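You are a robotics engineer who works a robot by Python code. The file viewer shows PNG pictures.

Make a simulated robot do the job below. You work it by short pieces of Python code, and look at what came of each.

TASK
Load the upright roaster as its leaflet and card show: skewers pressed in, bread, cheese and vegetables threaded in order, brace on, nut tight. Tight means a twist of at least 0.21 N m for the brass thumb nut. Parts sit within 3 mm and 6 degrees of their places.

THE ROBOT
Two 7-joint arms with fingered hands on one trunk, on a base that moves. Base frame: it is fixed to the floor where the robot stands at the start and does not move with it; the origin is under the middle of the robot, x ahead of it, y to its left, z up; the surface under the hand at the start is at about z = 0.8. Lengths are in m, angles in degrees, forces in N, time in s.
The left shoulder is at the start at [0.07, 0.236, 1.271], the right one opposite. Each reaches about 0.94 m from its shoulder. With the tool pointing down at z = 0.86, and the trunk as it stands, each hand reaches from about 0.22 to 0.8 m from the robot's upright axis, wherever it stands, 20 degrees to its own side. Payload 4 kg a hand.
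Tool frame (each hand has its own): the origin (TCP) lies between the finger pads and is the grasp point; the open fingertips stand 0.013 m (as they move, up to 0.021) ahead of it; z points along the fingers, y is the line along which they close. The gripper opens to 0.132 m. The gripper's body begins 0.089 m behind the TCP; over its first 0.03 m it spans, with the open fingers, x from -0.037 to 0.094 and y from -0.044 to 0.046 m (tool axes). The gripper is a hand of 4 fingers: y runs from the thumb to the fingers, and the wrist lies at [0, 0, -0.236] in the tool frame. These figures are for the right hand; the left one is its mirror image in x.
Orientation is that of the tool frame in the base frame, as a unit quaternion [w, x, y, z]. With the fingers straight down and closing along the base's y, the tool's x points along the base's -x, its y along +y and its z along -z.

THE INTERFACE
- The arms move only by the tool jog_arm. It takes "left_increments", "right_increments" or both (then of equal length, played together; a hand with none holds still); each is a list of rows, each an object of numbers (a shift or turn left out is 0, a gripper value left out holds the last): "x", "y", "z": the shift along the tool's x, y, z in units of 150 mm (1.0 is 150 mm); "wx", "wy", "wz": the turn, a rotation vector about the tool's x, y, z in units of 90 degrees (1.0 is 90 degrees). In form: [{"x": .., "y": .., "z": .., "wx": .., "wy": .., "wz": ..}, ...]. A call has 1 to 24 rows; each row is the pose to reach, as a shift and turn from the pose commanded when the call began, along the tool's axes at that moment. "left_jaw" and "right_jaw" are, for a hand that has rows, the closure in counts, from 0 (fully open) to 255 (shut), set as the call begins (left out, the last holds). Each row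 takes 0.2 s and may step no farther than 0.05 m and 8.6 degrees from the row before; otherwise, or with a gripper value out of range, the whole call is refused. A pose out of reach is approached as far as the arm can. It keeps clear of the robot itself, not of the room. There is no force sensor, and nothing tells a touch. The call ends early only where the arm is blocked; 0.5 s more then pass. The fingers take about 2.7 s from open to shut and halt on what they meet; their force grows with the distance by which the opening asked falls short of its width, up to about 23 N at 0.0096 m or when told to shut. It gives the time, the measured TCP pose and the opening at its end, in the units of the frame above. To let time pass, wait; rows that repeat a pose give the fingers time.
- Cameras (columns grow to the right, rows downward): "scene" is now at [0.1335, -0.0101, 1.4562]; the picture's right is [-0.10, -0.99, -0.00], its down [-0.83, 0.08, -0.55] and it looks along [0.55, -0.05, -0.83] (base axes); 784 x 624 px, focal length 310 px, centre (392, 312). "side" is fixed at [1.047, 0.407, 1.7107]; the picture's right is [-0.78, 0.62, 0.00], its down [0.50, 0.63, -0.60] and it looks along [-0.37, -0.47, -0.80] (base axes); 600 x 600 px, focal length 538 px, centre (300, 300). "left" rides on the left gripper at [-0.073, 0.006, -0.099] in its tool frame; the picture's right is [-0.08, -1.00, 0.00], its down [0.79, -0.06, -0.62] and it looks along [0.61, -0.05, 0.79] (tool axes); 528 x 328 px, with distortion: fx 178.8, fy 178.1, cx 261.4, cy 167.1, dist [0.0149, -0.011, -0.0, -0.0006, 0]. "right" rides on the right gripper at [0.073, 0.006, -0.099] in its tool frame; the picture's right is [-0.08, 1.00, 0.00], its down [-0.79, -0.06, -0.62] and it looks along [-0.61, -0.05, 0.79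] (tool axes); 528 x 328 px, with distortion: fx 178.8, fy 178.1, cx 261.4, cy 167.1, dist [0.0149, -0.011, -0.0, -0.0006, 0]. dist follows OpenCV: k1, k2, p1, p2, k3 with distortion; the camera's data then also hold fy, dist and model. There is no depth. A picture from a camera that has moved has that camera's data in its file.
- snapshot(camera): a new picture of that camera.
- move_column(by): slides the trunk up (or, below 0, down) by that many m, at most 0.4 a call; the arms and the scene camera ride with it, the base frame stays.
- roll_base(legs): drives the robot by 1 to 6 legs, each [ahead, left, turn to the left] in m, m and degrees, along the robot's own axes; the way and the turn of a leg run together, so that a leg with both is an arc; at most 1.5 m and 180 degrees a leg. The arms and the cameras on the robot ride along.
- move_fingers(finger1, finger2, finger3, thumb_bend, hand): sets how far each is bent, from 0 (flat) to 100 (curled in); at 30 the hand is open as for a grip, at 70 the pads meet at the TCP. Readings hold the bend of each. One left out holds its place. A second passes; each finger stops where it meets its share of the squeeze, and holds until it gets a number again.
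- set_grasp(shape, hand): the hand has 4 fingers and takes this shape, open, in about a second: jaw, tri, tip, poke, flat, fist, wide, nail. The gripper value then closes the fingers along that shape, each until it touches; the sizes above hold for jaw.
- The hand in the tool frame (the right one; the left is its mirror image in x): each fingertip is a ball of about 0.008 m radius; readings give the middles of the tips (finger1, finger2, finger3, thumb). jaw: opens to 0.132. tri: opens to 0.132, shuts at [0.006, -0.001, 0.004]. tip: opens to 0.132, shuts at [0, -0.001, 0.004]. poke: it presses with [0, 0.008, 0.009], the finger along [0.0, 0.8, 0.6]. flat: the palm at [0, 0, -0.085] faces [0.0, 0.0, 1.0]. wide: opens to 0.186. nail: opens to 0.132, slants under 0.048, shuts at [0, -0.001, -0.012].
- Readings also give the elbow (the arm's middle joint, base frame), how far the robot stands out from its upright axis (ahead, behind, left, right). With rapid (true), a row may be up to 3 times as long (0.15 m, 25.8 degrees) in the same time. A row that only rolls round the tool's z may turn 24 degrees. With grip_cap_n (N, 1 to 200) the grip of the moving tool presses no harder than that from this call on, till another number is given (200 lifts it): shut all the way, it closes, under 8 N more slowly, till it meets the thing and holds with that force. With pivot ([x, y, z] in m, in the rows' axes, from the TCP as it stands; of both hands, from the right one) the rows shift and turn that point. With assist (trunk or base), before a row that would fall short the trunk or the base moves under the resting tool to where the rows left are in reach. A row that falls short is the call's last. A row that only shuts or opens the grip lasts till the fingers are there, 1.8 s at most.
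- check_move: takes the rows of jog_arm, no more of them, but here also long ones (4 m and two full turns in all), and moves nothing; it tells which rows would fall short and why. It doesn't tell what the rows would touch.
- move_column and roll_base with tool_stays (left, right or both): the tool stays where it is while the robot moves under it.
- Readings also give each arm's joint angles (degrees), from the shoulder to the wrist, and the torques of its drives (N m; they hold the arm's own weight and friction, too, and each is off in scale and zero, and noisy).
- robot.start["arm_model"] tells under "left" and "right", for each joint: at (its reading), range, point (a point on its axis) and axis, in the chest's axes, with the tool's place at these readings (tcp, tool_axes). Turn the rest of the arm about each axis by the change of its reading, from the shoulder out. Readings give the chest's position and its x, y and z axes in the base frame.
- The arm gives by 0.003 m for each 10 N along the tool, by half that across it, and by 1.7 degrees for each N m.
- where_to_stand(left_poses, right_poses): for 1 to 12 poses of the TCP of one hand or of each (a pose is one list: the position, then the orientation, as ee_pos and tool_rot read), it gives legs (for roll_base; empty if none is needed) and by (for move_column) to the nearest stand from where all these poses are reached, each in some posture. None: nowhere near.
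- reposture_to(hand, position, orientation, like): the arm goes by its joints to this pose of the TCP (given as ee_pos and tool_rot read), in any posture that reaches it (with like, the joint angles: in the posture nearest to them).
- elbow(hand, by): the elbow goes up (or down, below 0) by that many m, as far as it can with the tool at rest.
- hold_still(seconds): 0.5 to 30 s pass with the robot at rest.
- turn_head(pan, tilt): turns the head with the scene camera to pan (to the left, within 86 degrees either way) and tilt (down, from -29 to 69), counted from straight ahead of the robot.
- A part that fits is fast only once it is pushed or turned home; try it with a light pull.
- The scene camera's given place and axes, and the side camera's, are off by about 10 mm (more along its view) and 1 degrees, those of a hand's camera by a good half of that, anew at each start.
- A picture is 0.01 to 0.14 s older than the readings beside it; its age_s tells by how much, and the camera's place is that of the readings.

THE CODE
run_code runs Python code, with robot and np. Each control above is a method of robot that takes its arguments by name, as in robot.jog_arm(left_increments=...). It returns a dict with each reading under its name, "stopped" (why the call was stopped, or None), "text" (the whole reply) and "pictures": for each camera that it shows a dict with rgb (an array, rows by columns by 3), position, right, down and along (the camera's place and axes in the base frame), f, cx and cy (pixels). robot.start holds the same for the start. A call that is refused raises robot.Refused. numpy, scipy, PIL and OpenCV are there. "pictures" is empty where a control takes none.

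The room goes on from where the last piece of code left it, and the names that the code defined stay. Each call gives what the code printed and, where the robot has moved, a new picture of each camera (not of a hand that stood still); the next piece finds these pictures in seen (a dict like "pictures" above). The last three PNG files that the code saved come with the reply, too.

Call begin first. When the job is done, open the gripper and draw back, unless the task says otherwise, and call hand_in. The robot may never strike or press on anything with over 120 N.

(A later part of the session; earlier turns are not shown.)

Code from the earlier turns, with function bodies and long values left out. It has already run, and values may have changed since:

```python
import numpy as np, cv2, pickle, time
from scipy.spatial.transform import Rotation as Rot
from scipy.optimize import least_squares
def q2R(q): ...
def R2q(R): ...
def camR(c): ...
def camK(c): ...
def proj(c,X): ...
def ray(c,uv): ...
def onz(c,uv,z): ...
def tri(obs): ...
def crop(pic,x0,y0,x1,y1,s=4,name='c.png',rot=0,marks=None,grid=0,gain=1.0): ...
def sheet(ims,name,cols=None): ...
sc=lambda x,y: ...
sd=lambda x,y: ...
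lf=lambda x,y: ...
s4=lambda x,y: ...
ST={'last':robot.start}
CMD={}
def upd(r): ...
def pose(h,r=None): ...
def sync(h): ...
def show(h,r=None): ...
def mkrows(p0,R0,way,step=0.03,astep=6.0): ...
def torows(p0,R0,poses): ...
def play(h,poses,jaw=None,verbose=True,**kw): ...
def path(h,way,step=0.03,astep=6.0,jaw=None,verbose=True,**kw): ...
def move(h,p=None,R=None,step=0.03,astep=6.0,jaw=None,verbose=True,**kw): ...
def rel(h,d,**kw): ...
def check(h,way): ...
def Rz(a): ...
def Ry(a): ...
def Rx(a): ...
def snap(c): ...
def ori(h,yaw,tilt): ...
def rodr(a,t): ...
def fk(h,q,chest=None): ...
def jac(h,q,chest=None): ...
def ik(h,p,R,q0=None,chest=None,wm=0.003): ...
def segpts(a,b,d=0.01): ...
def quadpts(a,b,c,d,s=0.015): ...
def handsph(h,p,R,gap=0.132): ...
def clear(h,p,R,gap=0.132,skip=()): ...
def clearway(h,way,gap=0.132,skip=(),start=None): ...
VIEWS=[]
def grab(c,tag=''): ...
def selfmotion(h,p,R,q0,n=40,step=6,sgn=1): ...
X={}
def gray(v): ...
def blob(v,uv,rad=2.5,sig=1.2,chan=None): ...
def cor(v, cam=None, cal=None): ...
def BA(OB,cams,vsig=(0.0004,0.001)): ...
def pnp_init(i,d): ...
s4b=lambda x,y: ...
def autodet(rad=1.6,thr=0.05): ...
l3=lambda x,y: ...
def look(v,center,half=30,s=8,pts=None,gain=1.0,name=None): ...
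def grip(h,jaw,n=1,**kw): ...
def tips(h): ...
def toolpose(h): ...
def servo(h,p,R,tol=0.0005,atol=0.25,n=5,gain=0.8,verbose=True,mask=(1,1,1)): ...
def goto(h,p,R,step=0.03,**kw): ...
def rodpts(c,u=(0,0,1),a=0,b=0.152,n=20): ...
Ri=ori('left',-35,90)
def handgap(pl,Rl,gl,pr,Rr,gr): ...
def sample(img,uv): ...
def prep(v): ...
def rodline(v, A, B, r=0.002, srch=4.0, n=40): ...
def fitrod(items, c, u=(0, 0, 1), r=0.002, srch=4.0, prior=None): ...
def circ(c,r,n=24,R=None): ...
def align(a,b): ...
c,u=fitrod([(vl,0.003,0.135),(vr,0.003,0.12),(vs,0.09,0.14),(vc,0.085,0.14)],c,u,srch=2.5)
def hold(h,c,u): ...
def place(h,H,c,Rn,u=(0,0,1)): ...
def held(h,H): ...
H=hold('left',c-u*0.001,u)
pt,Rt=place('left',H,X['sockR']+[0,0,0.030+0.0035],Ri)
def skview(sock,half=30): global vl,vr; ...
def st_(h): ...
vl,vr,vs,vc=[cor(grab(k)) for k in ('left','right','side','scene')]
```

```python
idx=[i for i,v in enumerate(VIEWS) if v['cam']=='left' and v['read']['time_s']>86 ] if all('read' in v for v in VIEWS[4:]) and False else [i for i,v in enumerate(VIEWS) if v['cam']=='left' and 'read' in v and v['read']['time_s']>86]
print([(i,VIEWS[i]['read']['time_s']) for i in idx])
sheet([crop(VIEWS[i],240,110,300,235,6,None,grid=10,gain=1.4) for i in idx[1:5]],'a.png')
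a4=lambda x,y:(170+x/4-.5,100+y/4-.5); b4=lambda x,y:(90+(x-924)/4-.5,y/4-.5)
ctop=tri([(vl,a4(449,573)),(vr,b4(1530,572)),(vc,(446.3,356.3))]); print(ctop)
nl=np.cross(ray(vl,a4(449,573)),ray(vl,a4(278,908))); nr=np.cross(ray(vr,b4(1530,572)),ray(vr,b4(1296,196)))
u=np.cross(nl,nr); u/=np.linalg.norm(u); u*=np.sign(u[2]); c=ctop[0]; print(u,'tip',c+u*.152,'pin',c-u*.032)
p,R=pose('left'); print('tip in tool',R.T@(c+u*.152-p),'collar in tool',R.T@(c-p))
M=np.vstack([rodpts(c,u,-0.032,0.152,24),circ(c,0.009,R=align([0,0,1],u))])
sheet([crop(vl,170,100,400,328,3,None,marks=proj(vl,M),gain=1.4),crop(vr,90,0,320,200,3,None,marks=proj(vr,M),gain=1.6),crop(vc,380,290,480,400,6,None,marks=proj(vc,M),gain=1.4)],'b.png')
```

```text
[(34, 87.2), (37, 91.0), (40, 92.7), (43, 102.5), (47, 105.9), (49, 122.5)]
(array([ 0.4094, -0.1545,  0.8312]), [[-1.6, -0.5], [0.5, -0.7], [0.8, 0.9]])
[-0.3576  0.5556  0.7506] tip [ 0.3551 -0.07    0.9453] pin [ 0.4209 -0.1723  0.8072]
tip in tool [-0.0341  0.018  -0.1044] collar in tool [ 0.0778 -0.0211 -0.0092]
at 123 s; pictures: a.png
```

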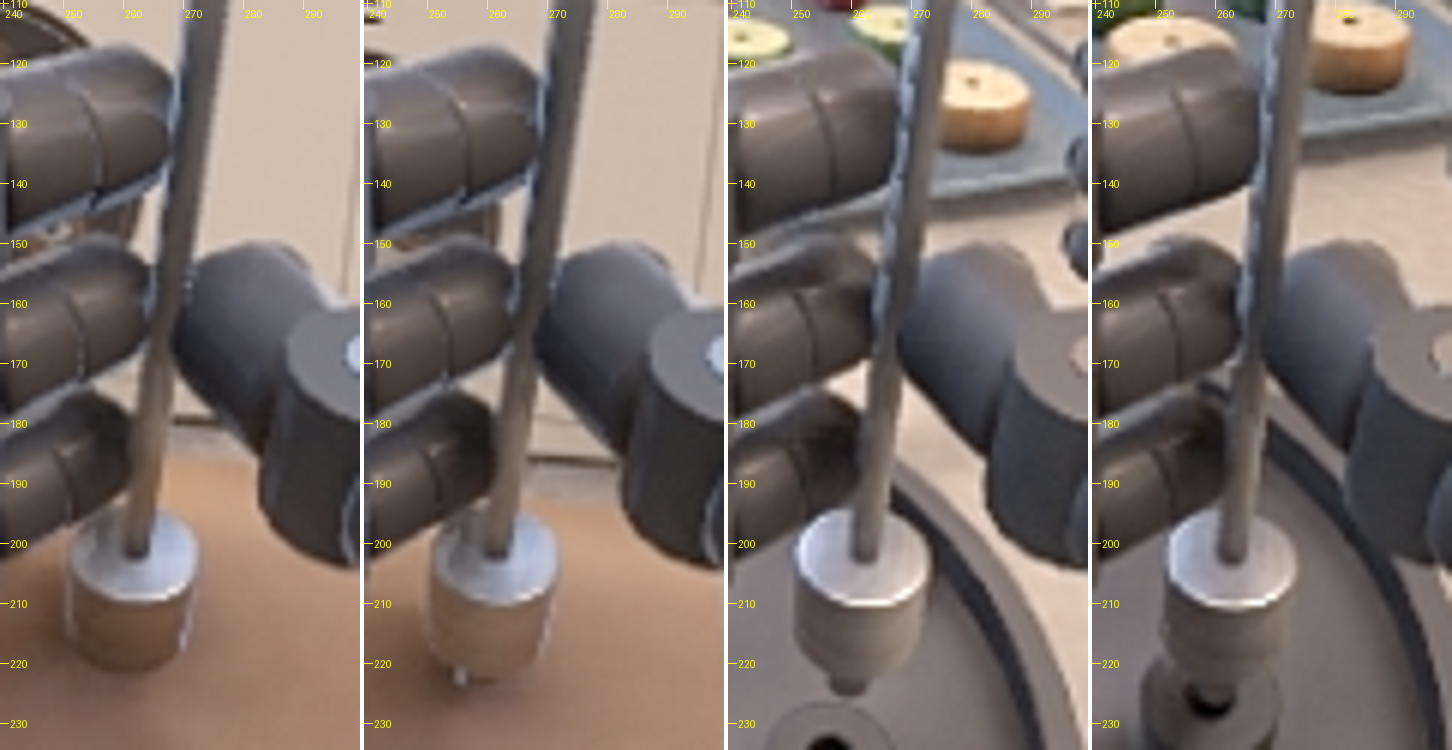

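```python
def relpose(v0,v1,P3):
    g0=cv2.cvtColor(v0['rgb'],cv2.COLOR_RGB2GRAY); g1=cv2.cvtColor(v1['rgb'],cv2.COLOR_RGB2GRAY)
    u0=proj(v0,P3).astype(np.float32)
    u1,ok,er=cv2.calcOpticalFlowPyrLK(g0,g1,u0,None,winSize=(15,15),maxLevel=2,criteria=(3,50,0.001))
    f=lambda x:np.r_[(proj(cor(v0,cal=x),P3)-u1).ravel()/0.1,x[3:]/0.005]
    s=least_squares(f,np.zeros(6),x_scale=.001,loss='soft_l1'); R=camR(v0)
    return R@s.x[:3],R@s.x[3:]
v0=cor(grab('right')); names=['sockB','nut','b1','b2','c1','brace','hB','hL']
P3=np.array([X[k] for k in names]+[[.4697,-.1026,.808]]+[onz(v0,uv,0.80) for uv in [(297,249),(297,270),(297,81),(388,81),(431,121)]])
p0=pose('right')[0]; c0=CMD['right'][0].copy()
for d in [(.5,0,0)]*5+[(-.5,0,0)]*5+[(0,.5,0)]*4+[(0,-.5,0)]*4:
    rel('right',np.array(d)*1e-3,verbose=False); v1=snap('right'); t,w=relpose(v0,v1,P3)
    tcp=t+np.cross(w,p0-v0['position'])
    print('cmd',((CMD['right'][0]-c0)*1e3).round(1),'read',((pose('right')[0]-p0)*1e3).round(1),'seen',(tcp*1e3).round(2),np.degrees(w).round(2))
```

```text
cmd [0.5 0.  0. ] read [0. 0. 0.] seen [-0.02  0.02 -0.04] [-0.02 -0.   -0.  ]
cmd [1. 0. 0.] read [ 1.2  0.6 -0.1] seen [1.56 0.07 0.53] [-0.05 -0.05  0.02]
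cmd [1.5 0.  0. ] read [ 1.9 -0.8  0.8] seen [2.36 0.07 0.64] [-0.04  0.01  0.02]
cmd [2. 0. 0.] read [ 1.8 -0.7  0.8] seen [2.96 0.06 0.56] [-0.03  0.01 -0.  ]
cmd [2.5 0.  0. ] read [ 1.8 -0.7  0.8] seen [2.77 0.13 0.46] [ 0.   -0.02 -0.02]
cmd [2. 0. 0.] read [ 1.7 -0.7  0.8] seen [2.79 0.12 0.5 ] [-0.04 -0.02  0.  ]
cmd [1.5 0.  0. ] read [ 1.6  0.9 -0.3] seen [2.92 0.92 0.5 ] [-0.03  0.    0.01]
cmd [1. 0. 0.] read [ 1.4  2.3 -0.7] seen [2.57 0.88 0.53] [-0.03  0.03  0.02]
cmd [0.5 0.  0. ] read [ 1.8 -0.1 -1.1] seen [1.9  0.71 0.59] [-0.04  0.04  0.01]
cmd [0. 0. 0.] read [ 1.8 -0.1 -1.1] seen [1.73 0.19 0.17] [ 0.01 -0.05 -0.01]
cmd [0.  0.5 0. ] read [ 1.6  1.6 -0.7] seen [1.89 0.93 0.37] [-0.    0.03  0.01]
cmd [0. 1. 0.] read [0.3 2.6 0.5] seen [1.32 1.64 0.56] [0.01 0.04 0.03]
cmd [0.  1.5 0. ] read [0.4 2.6 0.6] seen [0.96 1.67 0.46] [0.02 0.02 0.01]
cmd [0. 2. 0.] read [1.8 2.7 0.3] seen [1.03 2.66 0.52] [0.   0.05 0.02]
cmd [0.  1.5 0. ] read [1.3 1.5 0.8] seen [1.27 2.42 1.31] [ 0.   -0.    0.01]
cmd [0. 1. 0.] read [1.4 1.3 0.1] seen [1.08 1.6  0.8 ] [-0.03  0.03  0.  ]
cmd [0.  0.5 0. ] read [ 1.4  0.8 -0.2] seen [1.03 0.81 0.37] [ 0.01 -0.03 -0.02]
cmd [0. 0. 0.] read [ 1.4  0.8 -0.2] seen [1.06 0.5  0.34] [-0.01 -0.01 -0.01]
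at 130 s; pictures: scene, side
```

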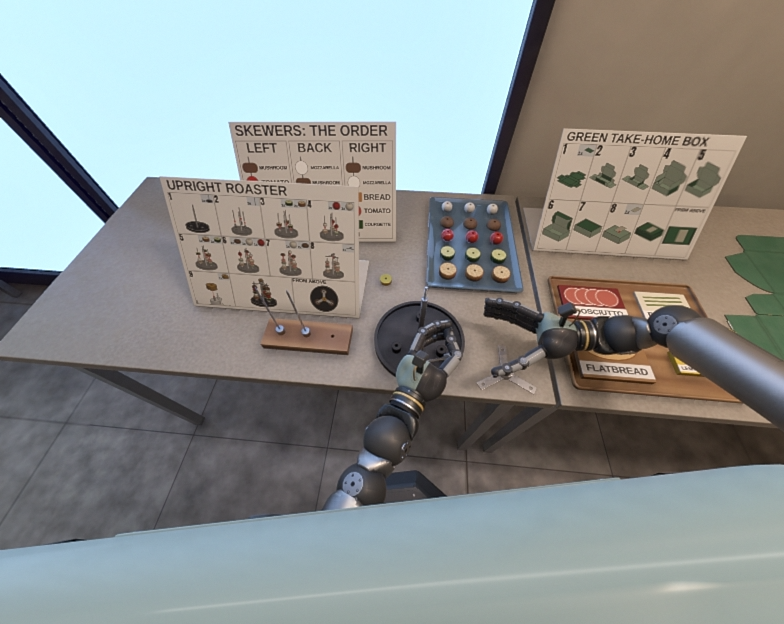

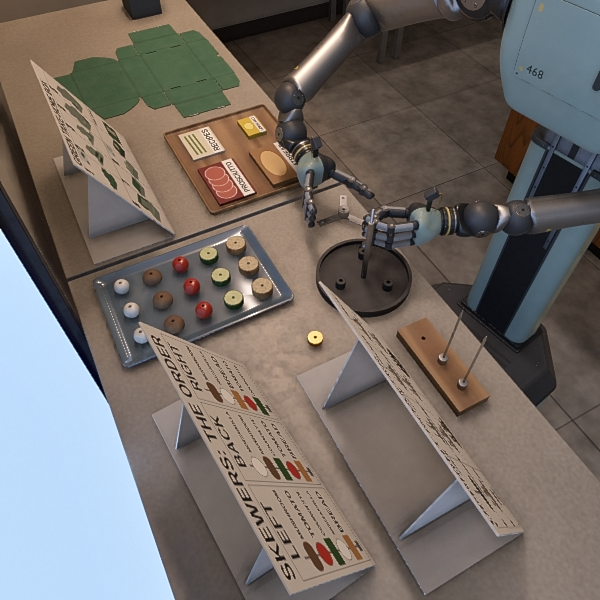

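```python
rel('right',[-0.01,-0.07,0.025])
F=np.array([0.421,-0.172,0.807]); Rc=ori('left',-35,90)
def cage(y,z,h=0.905): 
    p=F-Rc@np.array([0,y,z]); p[2]=h; return p
for yz in [(-0.005,0.005),(0.015,-0.005),(0.022,-0.03),(0.018,-0.05),(0.003,-0.052)]:
    print(cage(*yz),{k:round(v,3) for k,v in clear('left',cage(*yz),Rc,0.0).items() if v<0.06},handgap(cage(*yz),Rc,0,*CMD['right'],0.132))
ims=[]
for yz in [(-0.005,0.005),(0.015,-0.005)]:
    move('left',cage(*yz),Rc,step=0.003)
    vl,vr,vc=[cor(grab(k)) for k in ('left','right','scene')]
    ims+=[crop(vl,170,100,400,328,2.2,None,gain=1.4),look(vr,[.41,-.15,.88],62,4,gain=1.5),look(vc,[.41,-.15,.88],50,5,gain=1.4)]
sheet(ims,'a.png',3)
```

```text
right t 131.0 p [ 0.4073 -0.3113  0.9108] err mm [-2.7  3.7  0.8] deg [-0.07  0.12  0.14] gap 0.1319 q [-6.5, 71.4, -16.6, 90.6, -50.4, 59.9, 105.7] stop None
[ 0.4198 -0.165   0.905 ] {'post': np.float64(0.043), 'rim': np.float64(0.047)} 0.109
[ 0.4165 -0.1872  0.905 ] {'post': np.float64(0.055), 'rim': np.float64(0.048)} 0.087
[ 0.433  -0.2072  0.905 ] {'post': np.float64(0.055), 'rim': np.float64(0.044)} 0.075
[ 0.4516 -0.2154  0.905 ] {'post': np.float64(0.052), 'rim': np.float64(0.042)} 0.079
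[ 0.4619 -0.2043  0.905 ] {'post': np.float64(0.037), 'rim': np.float64(0.042)} 0.093
left t 133.0 p [ 0.4191 -0.1643  0.9059] err mm [-0.7  0.7  0.9] deg [-0.   -0.    0.28] gap 0.0 q [-26.5, -4.6, -39.1, 107.3, -0.1, 1.4, 70.4] stop None
left t 134.9 p [ 0.4161 -0.1852  0.906 ] err mm [-0.4  2.   1. ] deg [-0.02 -0.08  0.1 ] gap 0.0 q [-24.2, -4.8, -43.4, 104.8, 4.6, 2.1, 70.4] stop None
at 135 s; pictures: scene, right, left, side, a.png
```

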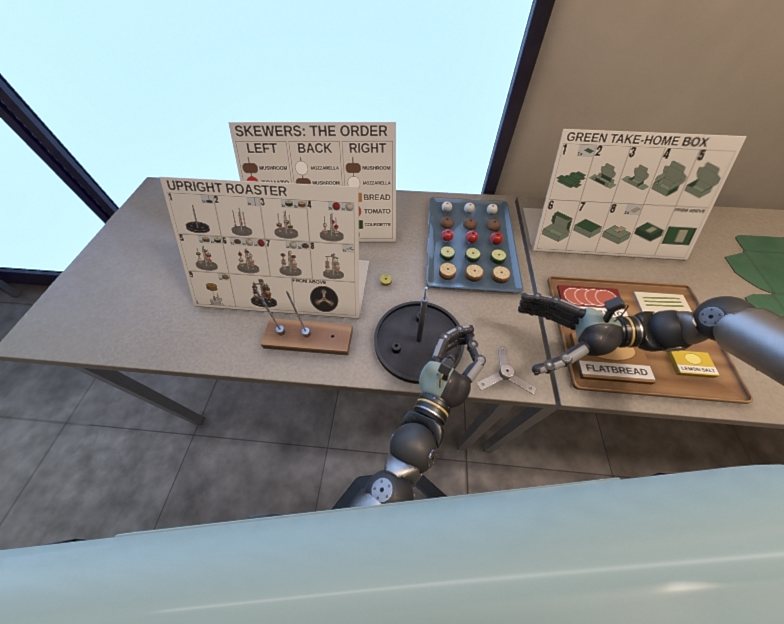

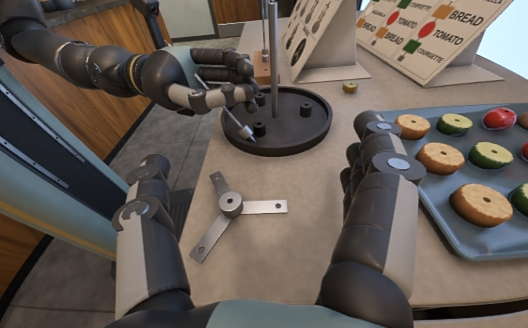

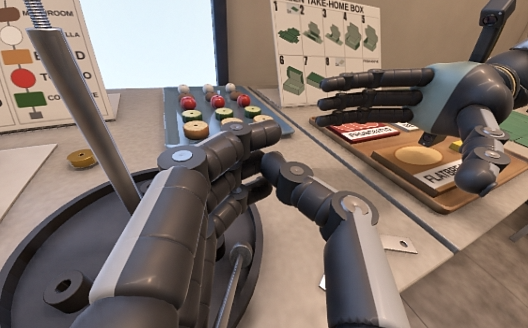

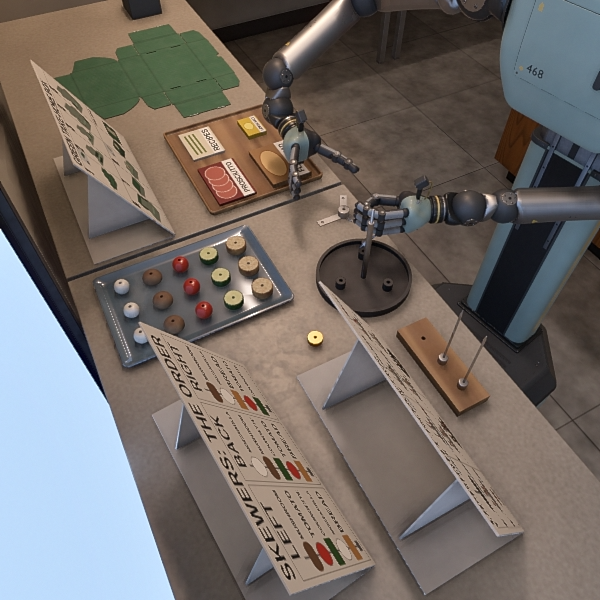

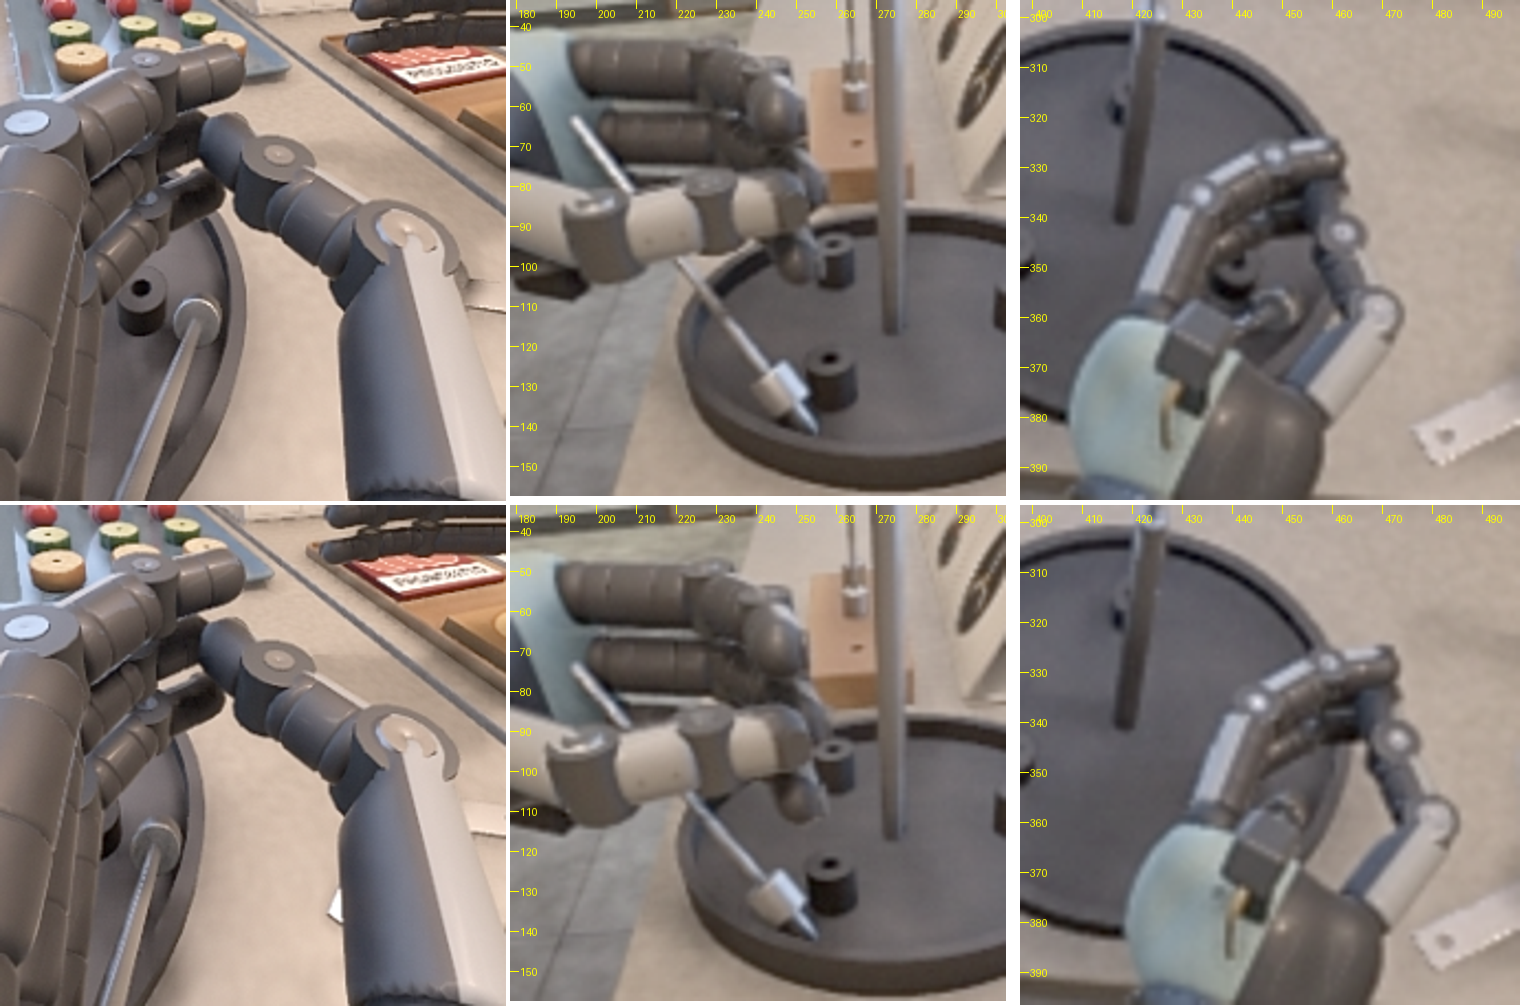

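```python
sheet([crop(vl,190,220,290,328,8,None,grid=10,gain=1.4),crop(vr,170,50,280,158,8,None,grid=10,gain=1.6)],'a.png')
```

```text
at 135 s; pictures: a.png
```

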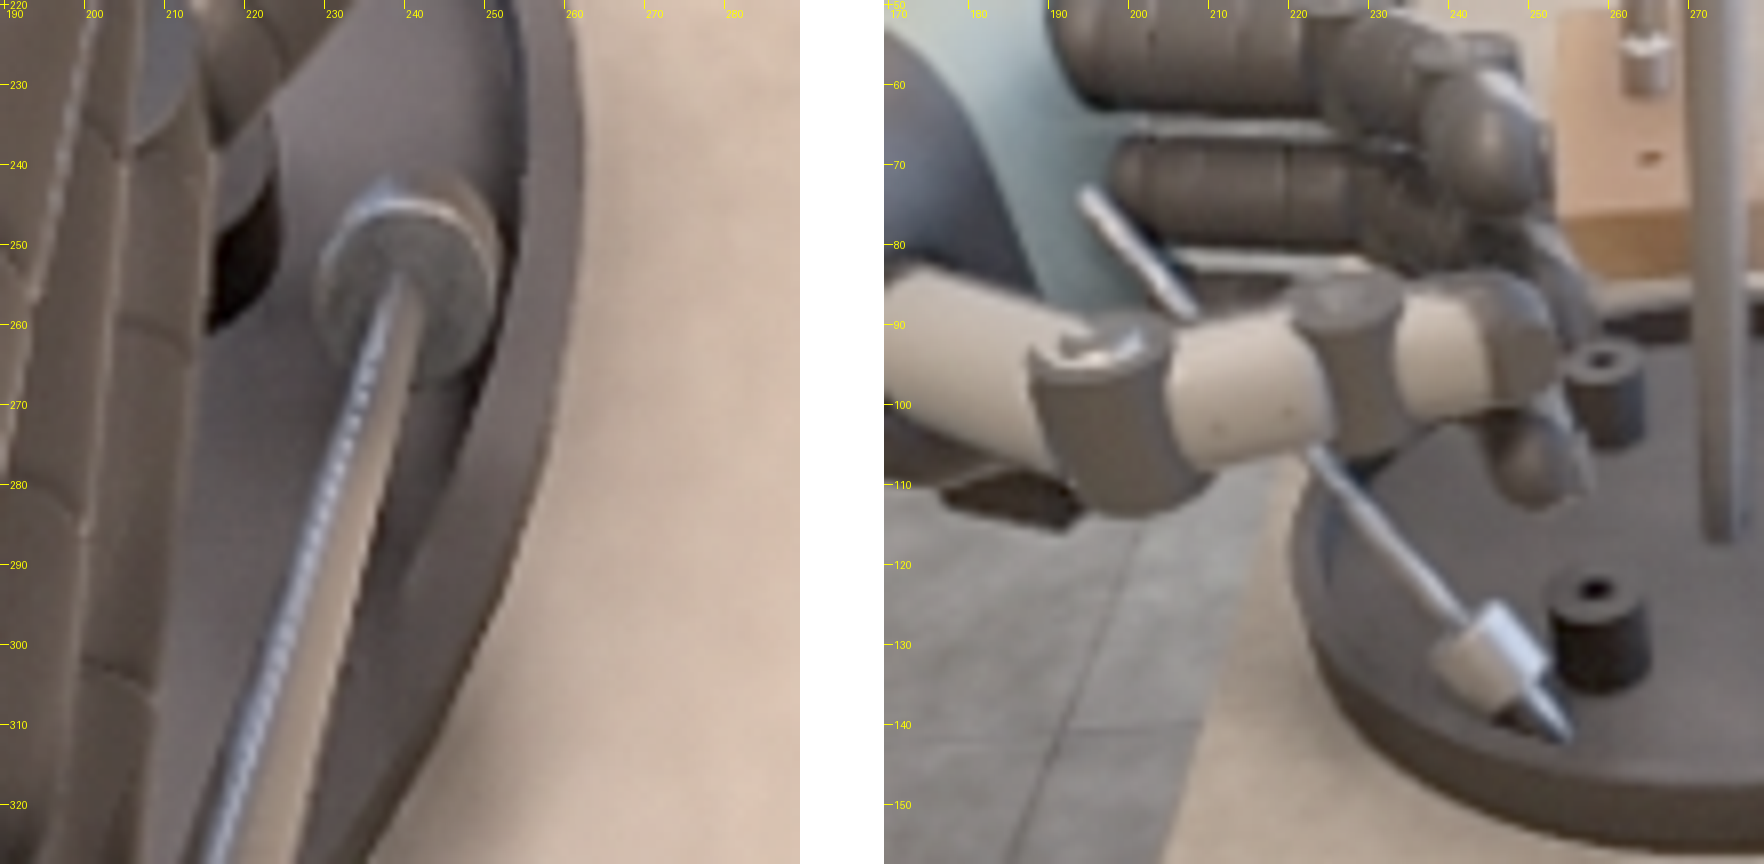

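```python
def plane(v,a,b):
    n=np.cross(ray(v,a),ray(v,b)); return n/np.linalg.norm(n)
def online(v,uv,c,u):
    d=ray(v,uv); A=np.array([u,-d]).T; t=np.linalg.lstsq(A,v['position']-c,rcond=None)[0]; return t[0]
ct=tri([(vl,(240,255.5)),(vr,(241.7,127.5))]); print(ct); c=ct[0]
u=np.cross(plane(vl,(240,255.5),(220,327)),plane(vr,(241.7,127.5),(194.5,73.5))); u/=np.linalg.norm(u); u*=np.sign(u[2])
s1=online(vr,(194.5,73.5),c,u); s0=online(vr,(255,142),c,u); print(u,s1,s0,c+u*s0)
p,R=pose('left'); print('visible end in tool',R.T@(c+u*s1-p),'tip',R.T@(c+u*.152-p),'foot',R.T@(c+u*s0-p))
```

```text
(array([ 0.4029, -0.1604,  0.8344]), [[0.6, 0.7], [0.4, -0.2]])
[-0.5095  0.3613  0.781 ] 0.09813996658607596 -0.03223721112110025 [ 0.4194 -0.1721  0.8092]
visible end in tool [-0.0051  0.0133 -0.0863] tip [-0.0472  0.0136 -0.1198] foot [ 0.0968  0.0126 -0.005 ]
at 135 s; pictures: none, as the robot has not moved
```

```python
F=np.array([0.4194,-0.1721,0.809])
ims=[]
for yzh in [(0.02,-0.02,0.915),(0.03,-0.04,0.928),(0.035,-0.06,0.935)]:
    print(handgap(cage(*yzh),Rc,0,*CMD['right'],0.132))
    move('left',cage(*yzh),Rc,step=0.003)
    vl,vr,vc=[cor(grab(k)) for k in ('left','right','scene')]
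    ims+=[crop(vl,120,100,350,328,2.2,None,gain=1.4),look(vr,[.41,-.18,.91],62,4,gain=1.5),look(vc,[.41,-.18,.88],50,5,gain=1.4)]
sheet(ims,'a.png',3)
```

```text
0.078
left t 136.6 p [ 0.424  -0.1977  0.9151] err mm [-0.3  2.3  0.1] deg [-0.   -0.    0.13] gap 0.0 q [-21.1, -4.8, -46.8, 104.2, 8.7, 0.4, 71.5] stop None
0.067
left t 138.9 p [ 0.437  -0.2168  0.9275] err mm [ 2.   2.8 -0.5] deg [-0.   -0.    0.13] gap 0.0 q [-17.1, -6.0, -50.1, 102.6, 12.8, -1.8, 72.4] stop None
0.065
left t 141.0 p [ 0.4473 -0.2352  0.9343] err mm [-1.2 -0.  -0.7] deg [ 0.03 -0.18  0.2 ] gap 0.0 q [-10.1, -5.2, -56.0, 99.8, 20.0, -3.7, 76.5] stop None
at 141 s; pictures: scene, left, side, a.png
```

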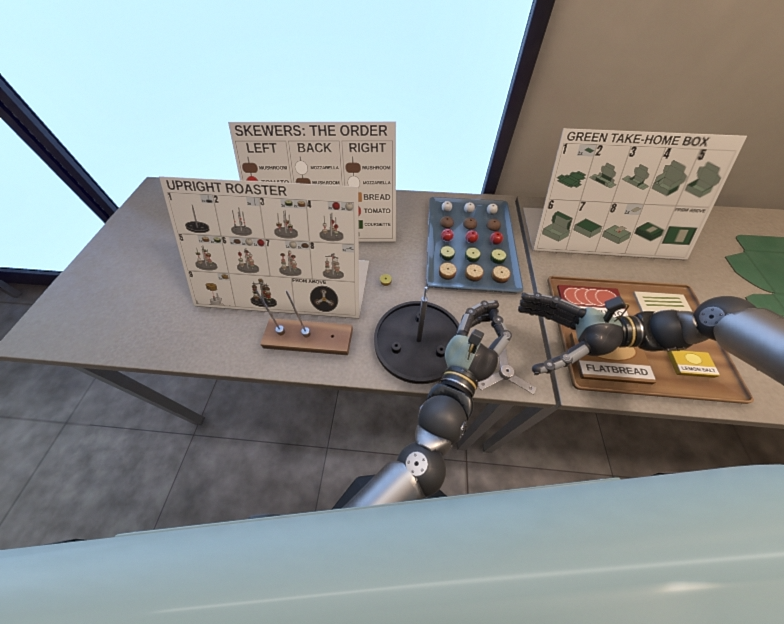

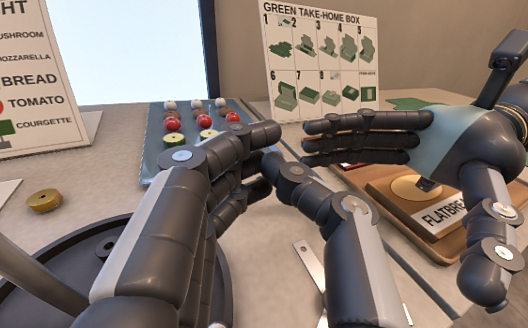

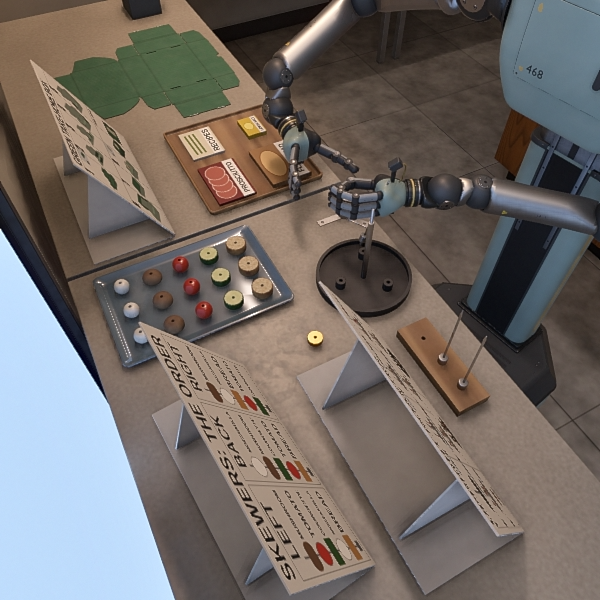

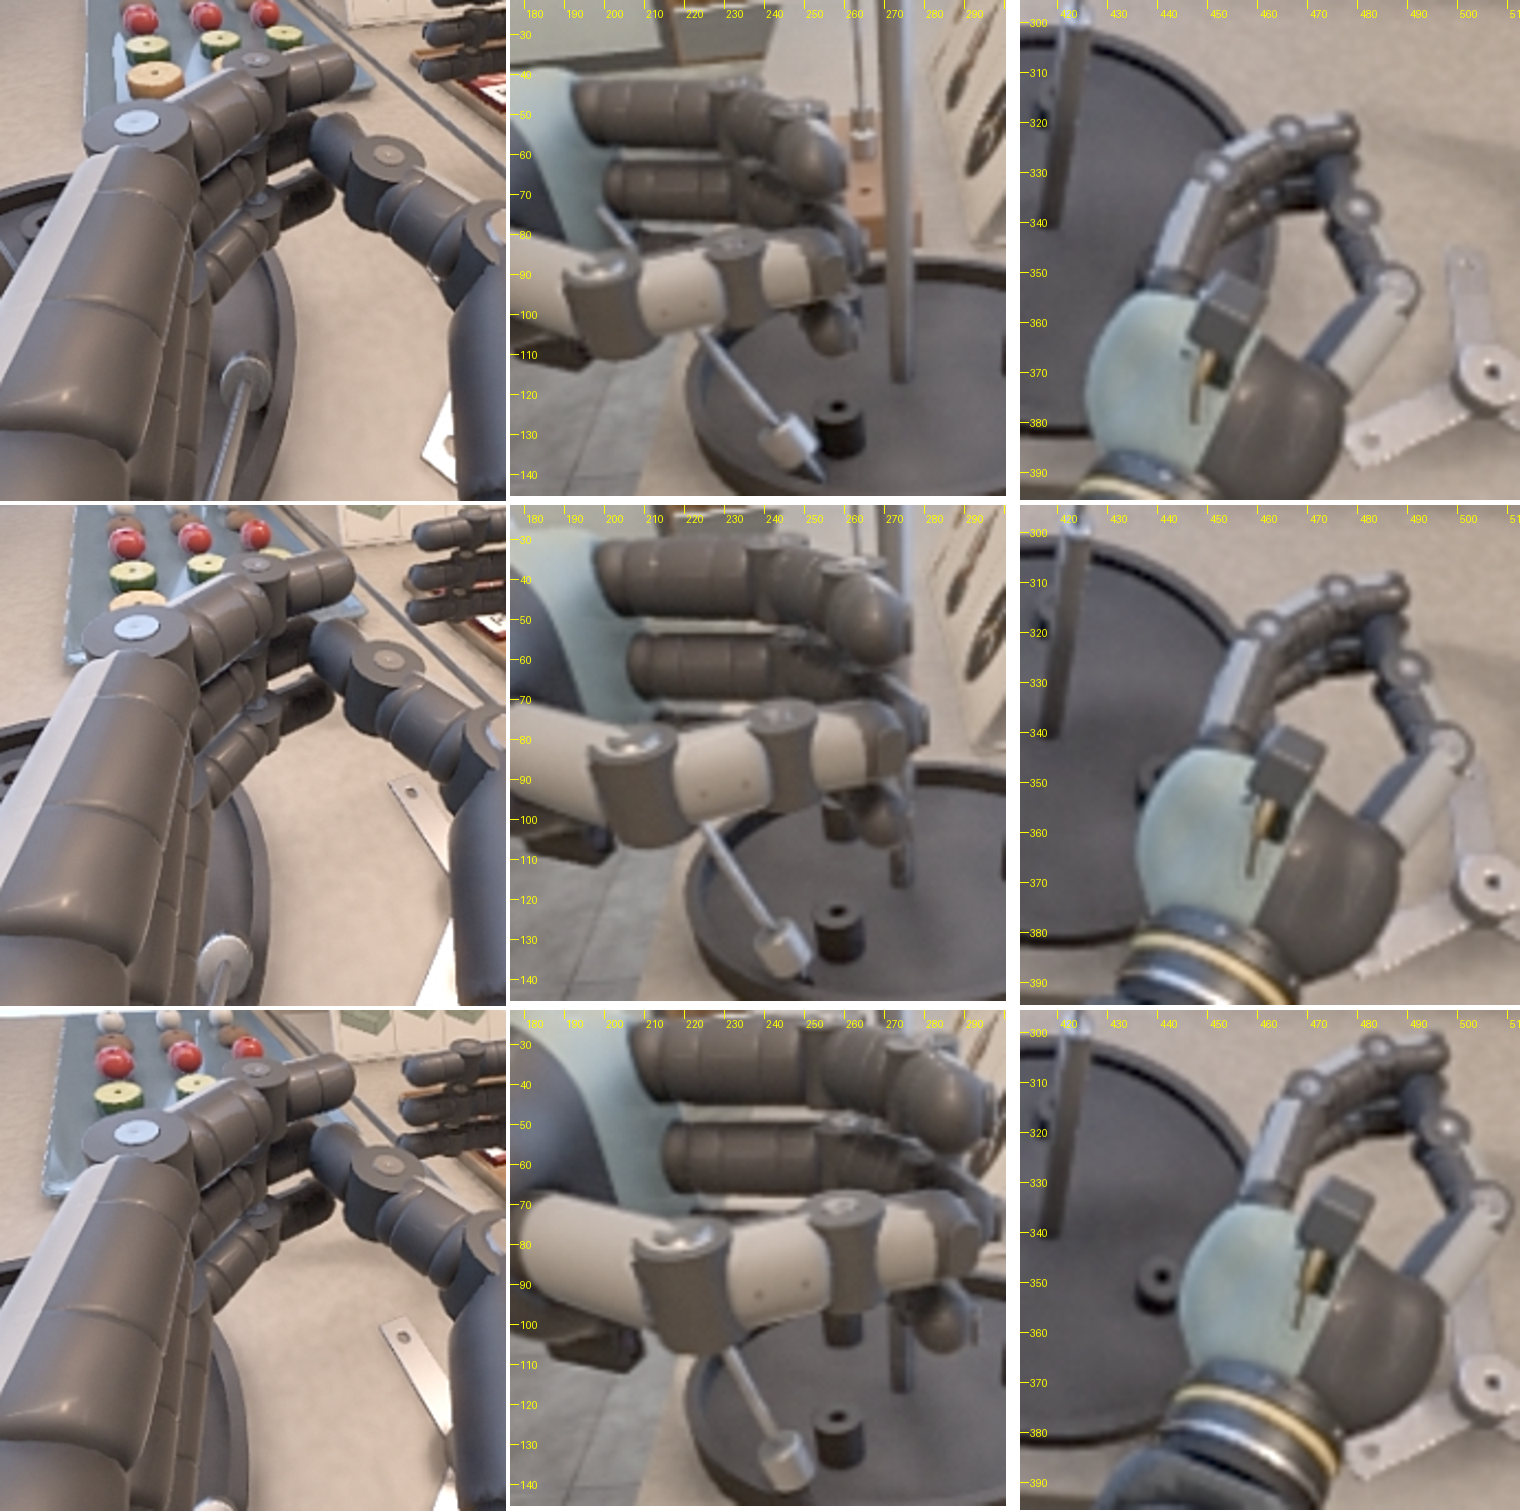

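```python
vs=cor(grab('side'))
sheet([crop(vs,330,160,420,270,8,None,grid=10,gain=1.5),crop(vr,190,60,290,160,8,None,grid=10,gain=1.6),crop(vl,190,290,250,328,8,None,grid=10,gain=1.4)],'a.png')
p,R=pose('left'); n=plane(vr,(230.5,107),(242,126))
for y in [0.0,0.01,0.02,0.03]:
    # points of the plane seen by the right camera at tool x = 0 and -0.03
    out=[]
    for x in (0.02,0,-0.03):
        a=p+R@np.array([x,y,0]); z=-(n@(a-vr['position']))/(n@R[:,2]); out.append(round(z,3))
    print(y,out)
```

```text
0.0 [np.float64(-0.074), np.float64(-0.083), np.float64(-0.097)]
0.01 [np.float64(-0.085), np.float64(-0.094), np.float64(-0.107)]
0.02 [np.float64(-0.096), np.float64(-0.105), np.float64(-0.118)]
0.03 [np.float64(-0.107), np.float64(-0.116), np.float64(-0.129)]
at 141 s; pictures: none, as the robot has not moved
```

View /workdir/runs/start0/a.png

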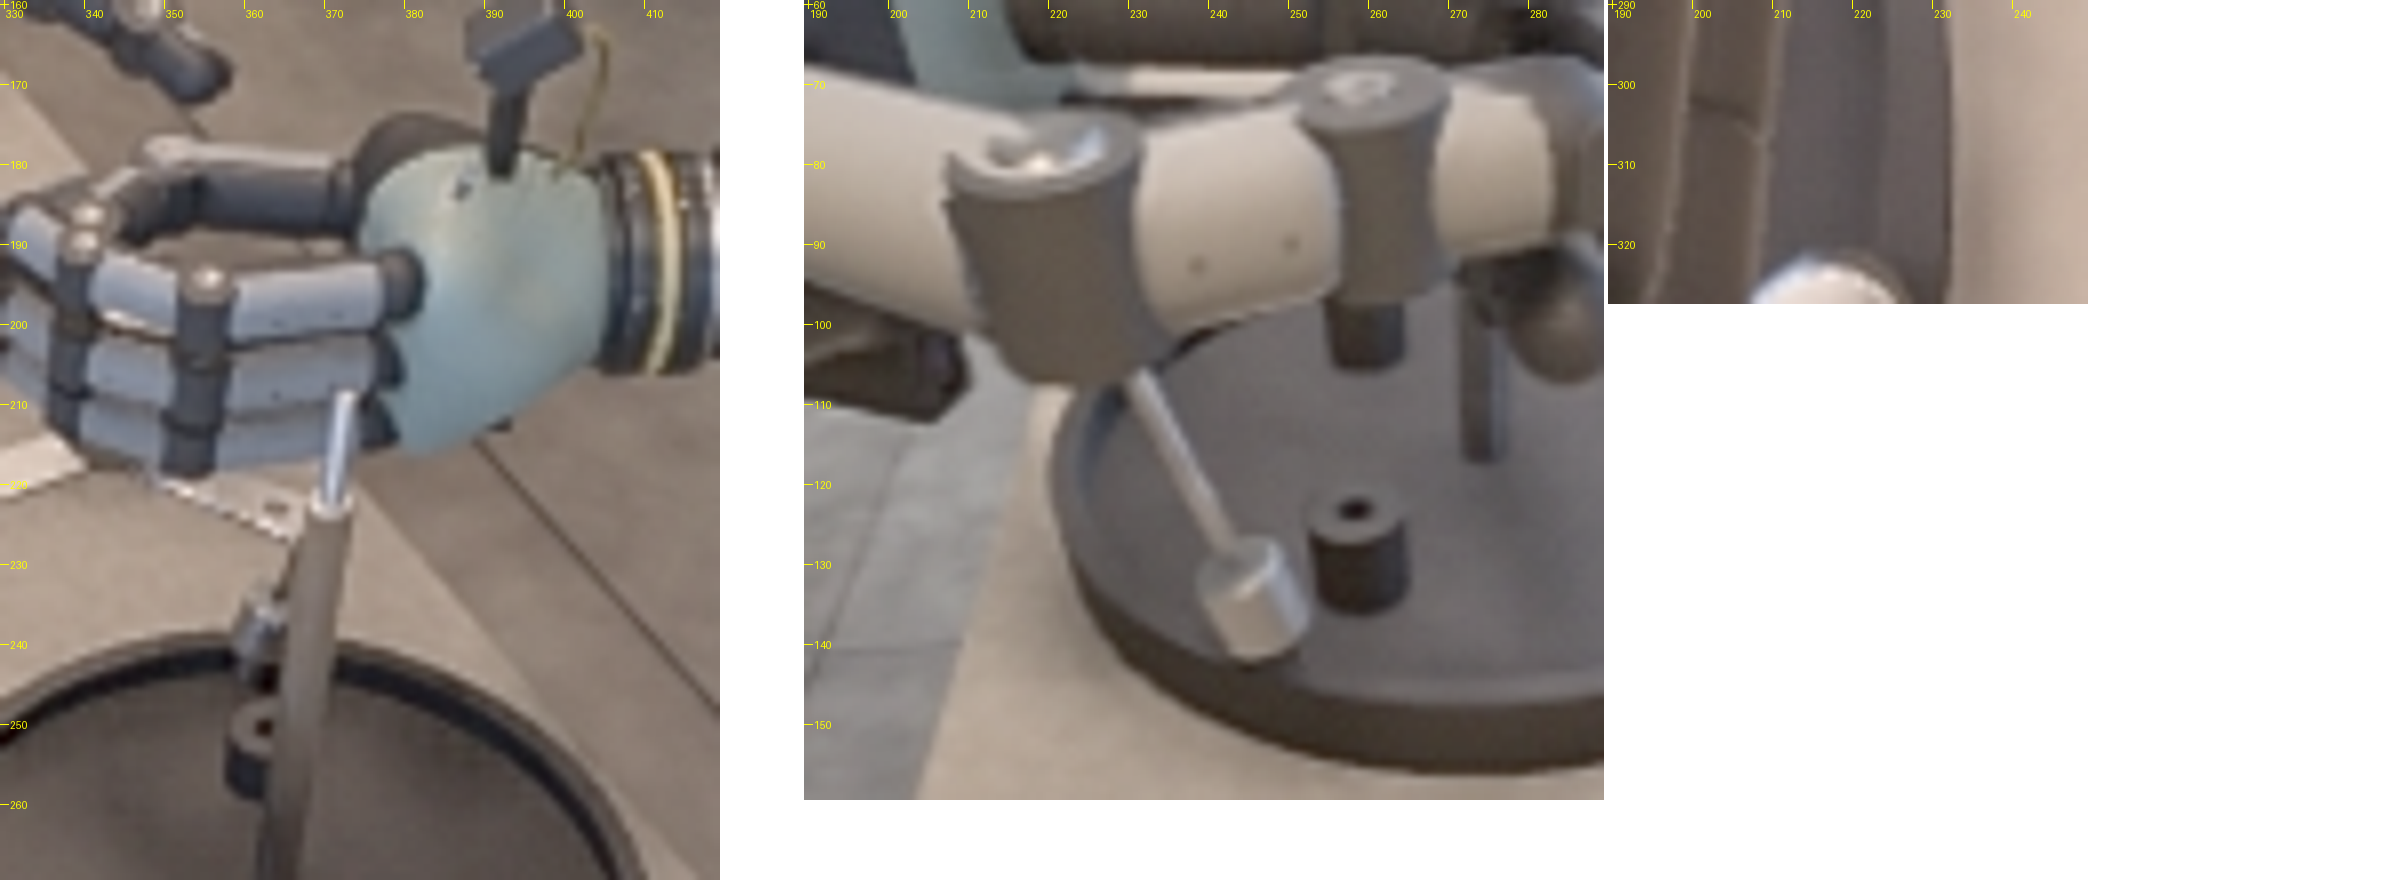

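```python
ct=tri([(vr,(243.3,129.3)),(vs,(362.3,234.5))]); print(ct); c=ct[0]
u=np.cross(plane(vr,(230.8,106),(242,127.5)),plane(vs,(362.3,234.5),(387.3,182.7))); u/=np.linalg.norm(u); u*=np.sign(u[2])
print(u,'tip s',online(vs,(387.3,182.7),c,u),'foot',c-u*.032)
p,R=pose('left')
for s in [-0.032,0,0.05,0.08,0.1,0.12,0.152]: print(s,R.T@(c+u*s-p))
```

```text
(array([ 0.4059, -0.1758,  0.8401]), [[1.0, 0.4], [0.7, -0.4]])
[-0.2578  0.105   0.9605] tip s 0.14338541095702287 foot [ 0.4141 -0.1791  0.8093]
-0.032 [ 0.1249  0.0268 -0.0595]
0 [ 0.0941  0.025  -0.0681]
0.05 [ 0.0461  0.022  -0.0816]
0.08 [ 0.0172  0.0203 -0.0897]
0.1 [-0.002   0.0191 -0.0951]
0.12 [-0.0212  0.0179 -0.1005]
0.152 [-0.052   0.016  -0.1091]
at 141 s; pictures: none, as the robot has not moved
```

```python
F=np.array([0.4141,-0.1791,0.809])
def cageview():
    global vl,vr,vc,vs
    vl,vr,vc,vs=[cor(grab(k)) for k in ('left','right','scene','side')]
    return [crop(vl,100,60,368,328,1.8,None,gain=1.4),look(vr,[.42,-.19,.91],80,3,gain=1.5),look(vc,[.43,-.18,.9],48,5,gain=1.4),look(vs,[.42,-.18,.91],48,5,gain=1.4)]
ims=[]
for yzh in [(0.005,-0.072,0.93),(-0.015,-0.085,0.925),(-0.022,-0.10,0.92)]:
    print(handgap(cage(*yzh),Rc,0,*CMD['right'],0.132),clearway('left',[(cage(*yzh),Rc)],0.0))
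    move('left',cage(*yzh),Rc,step=0.003); ims+=cageview()
sheet(ims,'a.png',4)
```

```text
0.068 {'post': 0.05, 'rim': 0.067, 'table': 0.088, 'leaf': 0.234}
left t 143.3 p [ 0.4696 -0.2231  0.9294] err mm [-0.6  1.4 -0.6] deg [-0.   -0.    0.28] gap 0.0 q [-8.2, -4.5, -53.6, 98.9, 18.1, -4.2, 78.9] stop None
0.076 {'post': 0.03, 'rim': 0.063, 'table': 0.083, 'leaf': 0.214}
left t 145.4 p [ 0.4925 -0.2121  0.925 ] err mm [0.2 3.5 0. ] deg [-0.05  0.1   0.18] gap 0.0 q [-6.0, -4.0, -51.1, 97.4, 15.9, -4.4, 81.4] stop None
0.074 {'post': 0.02, 'rim': 0.055, 'table': 0.06, 'leaf': 0.205}
left t 146.9 p [ 0.5088 -0.218   0.9195] err mm [ 0.2  0.4 -0.5] deg [-0.   -0.    0.28] gap 0.0 q [-3.9, -5.3, -50.0, 94.2, 15.0, -3.7, 82.4] stop None
at 147 s; pictures: scene, left, side, a.png
```

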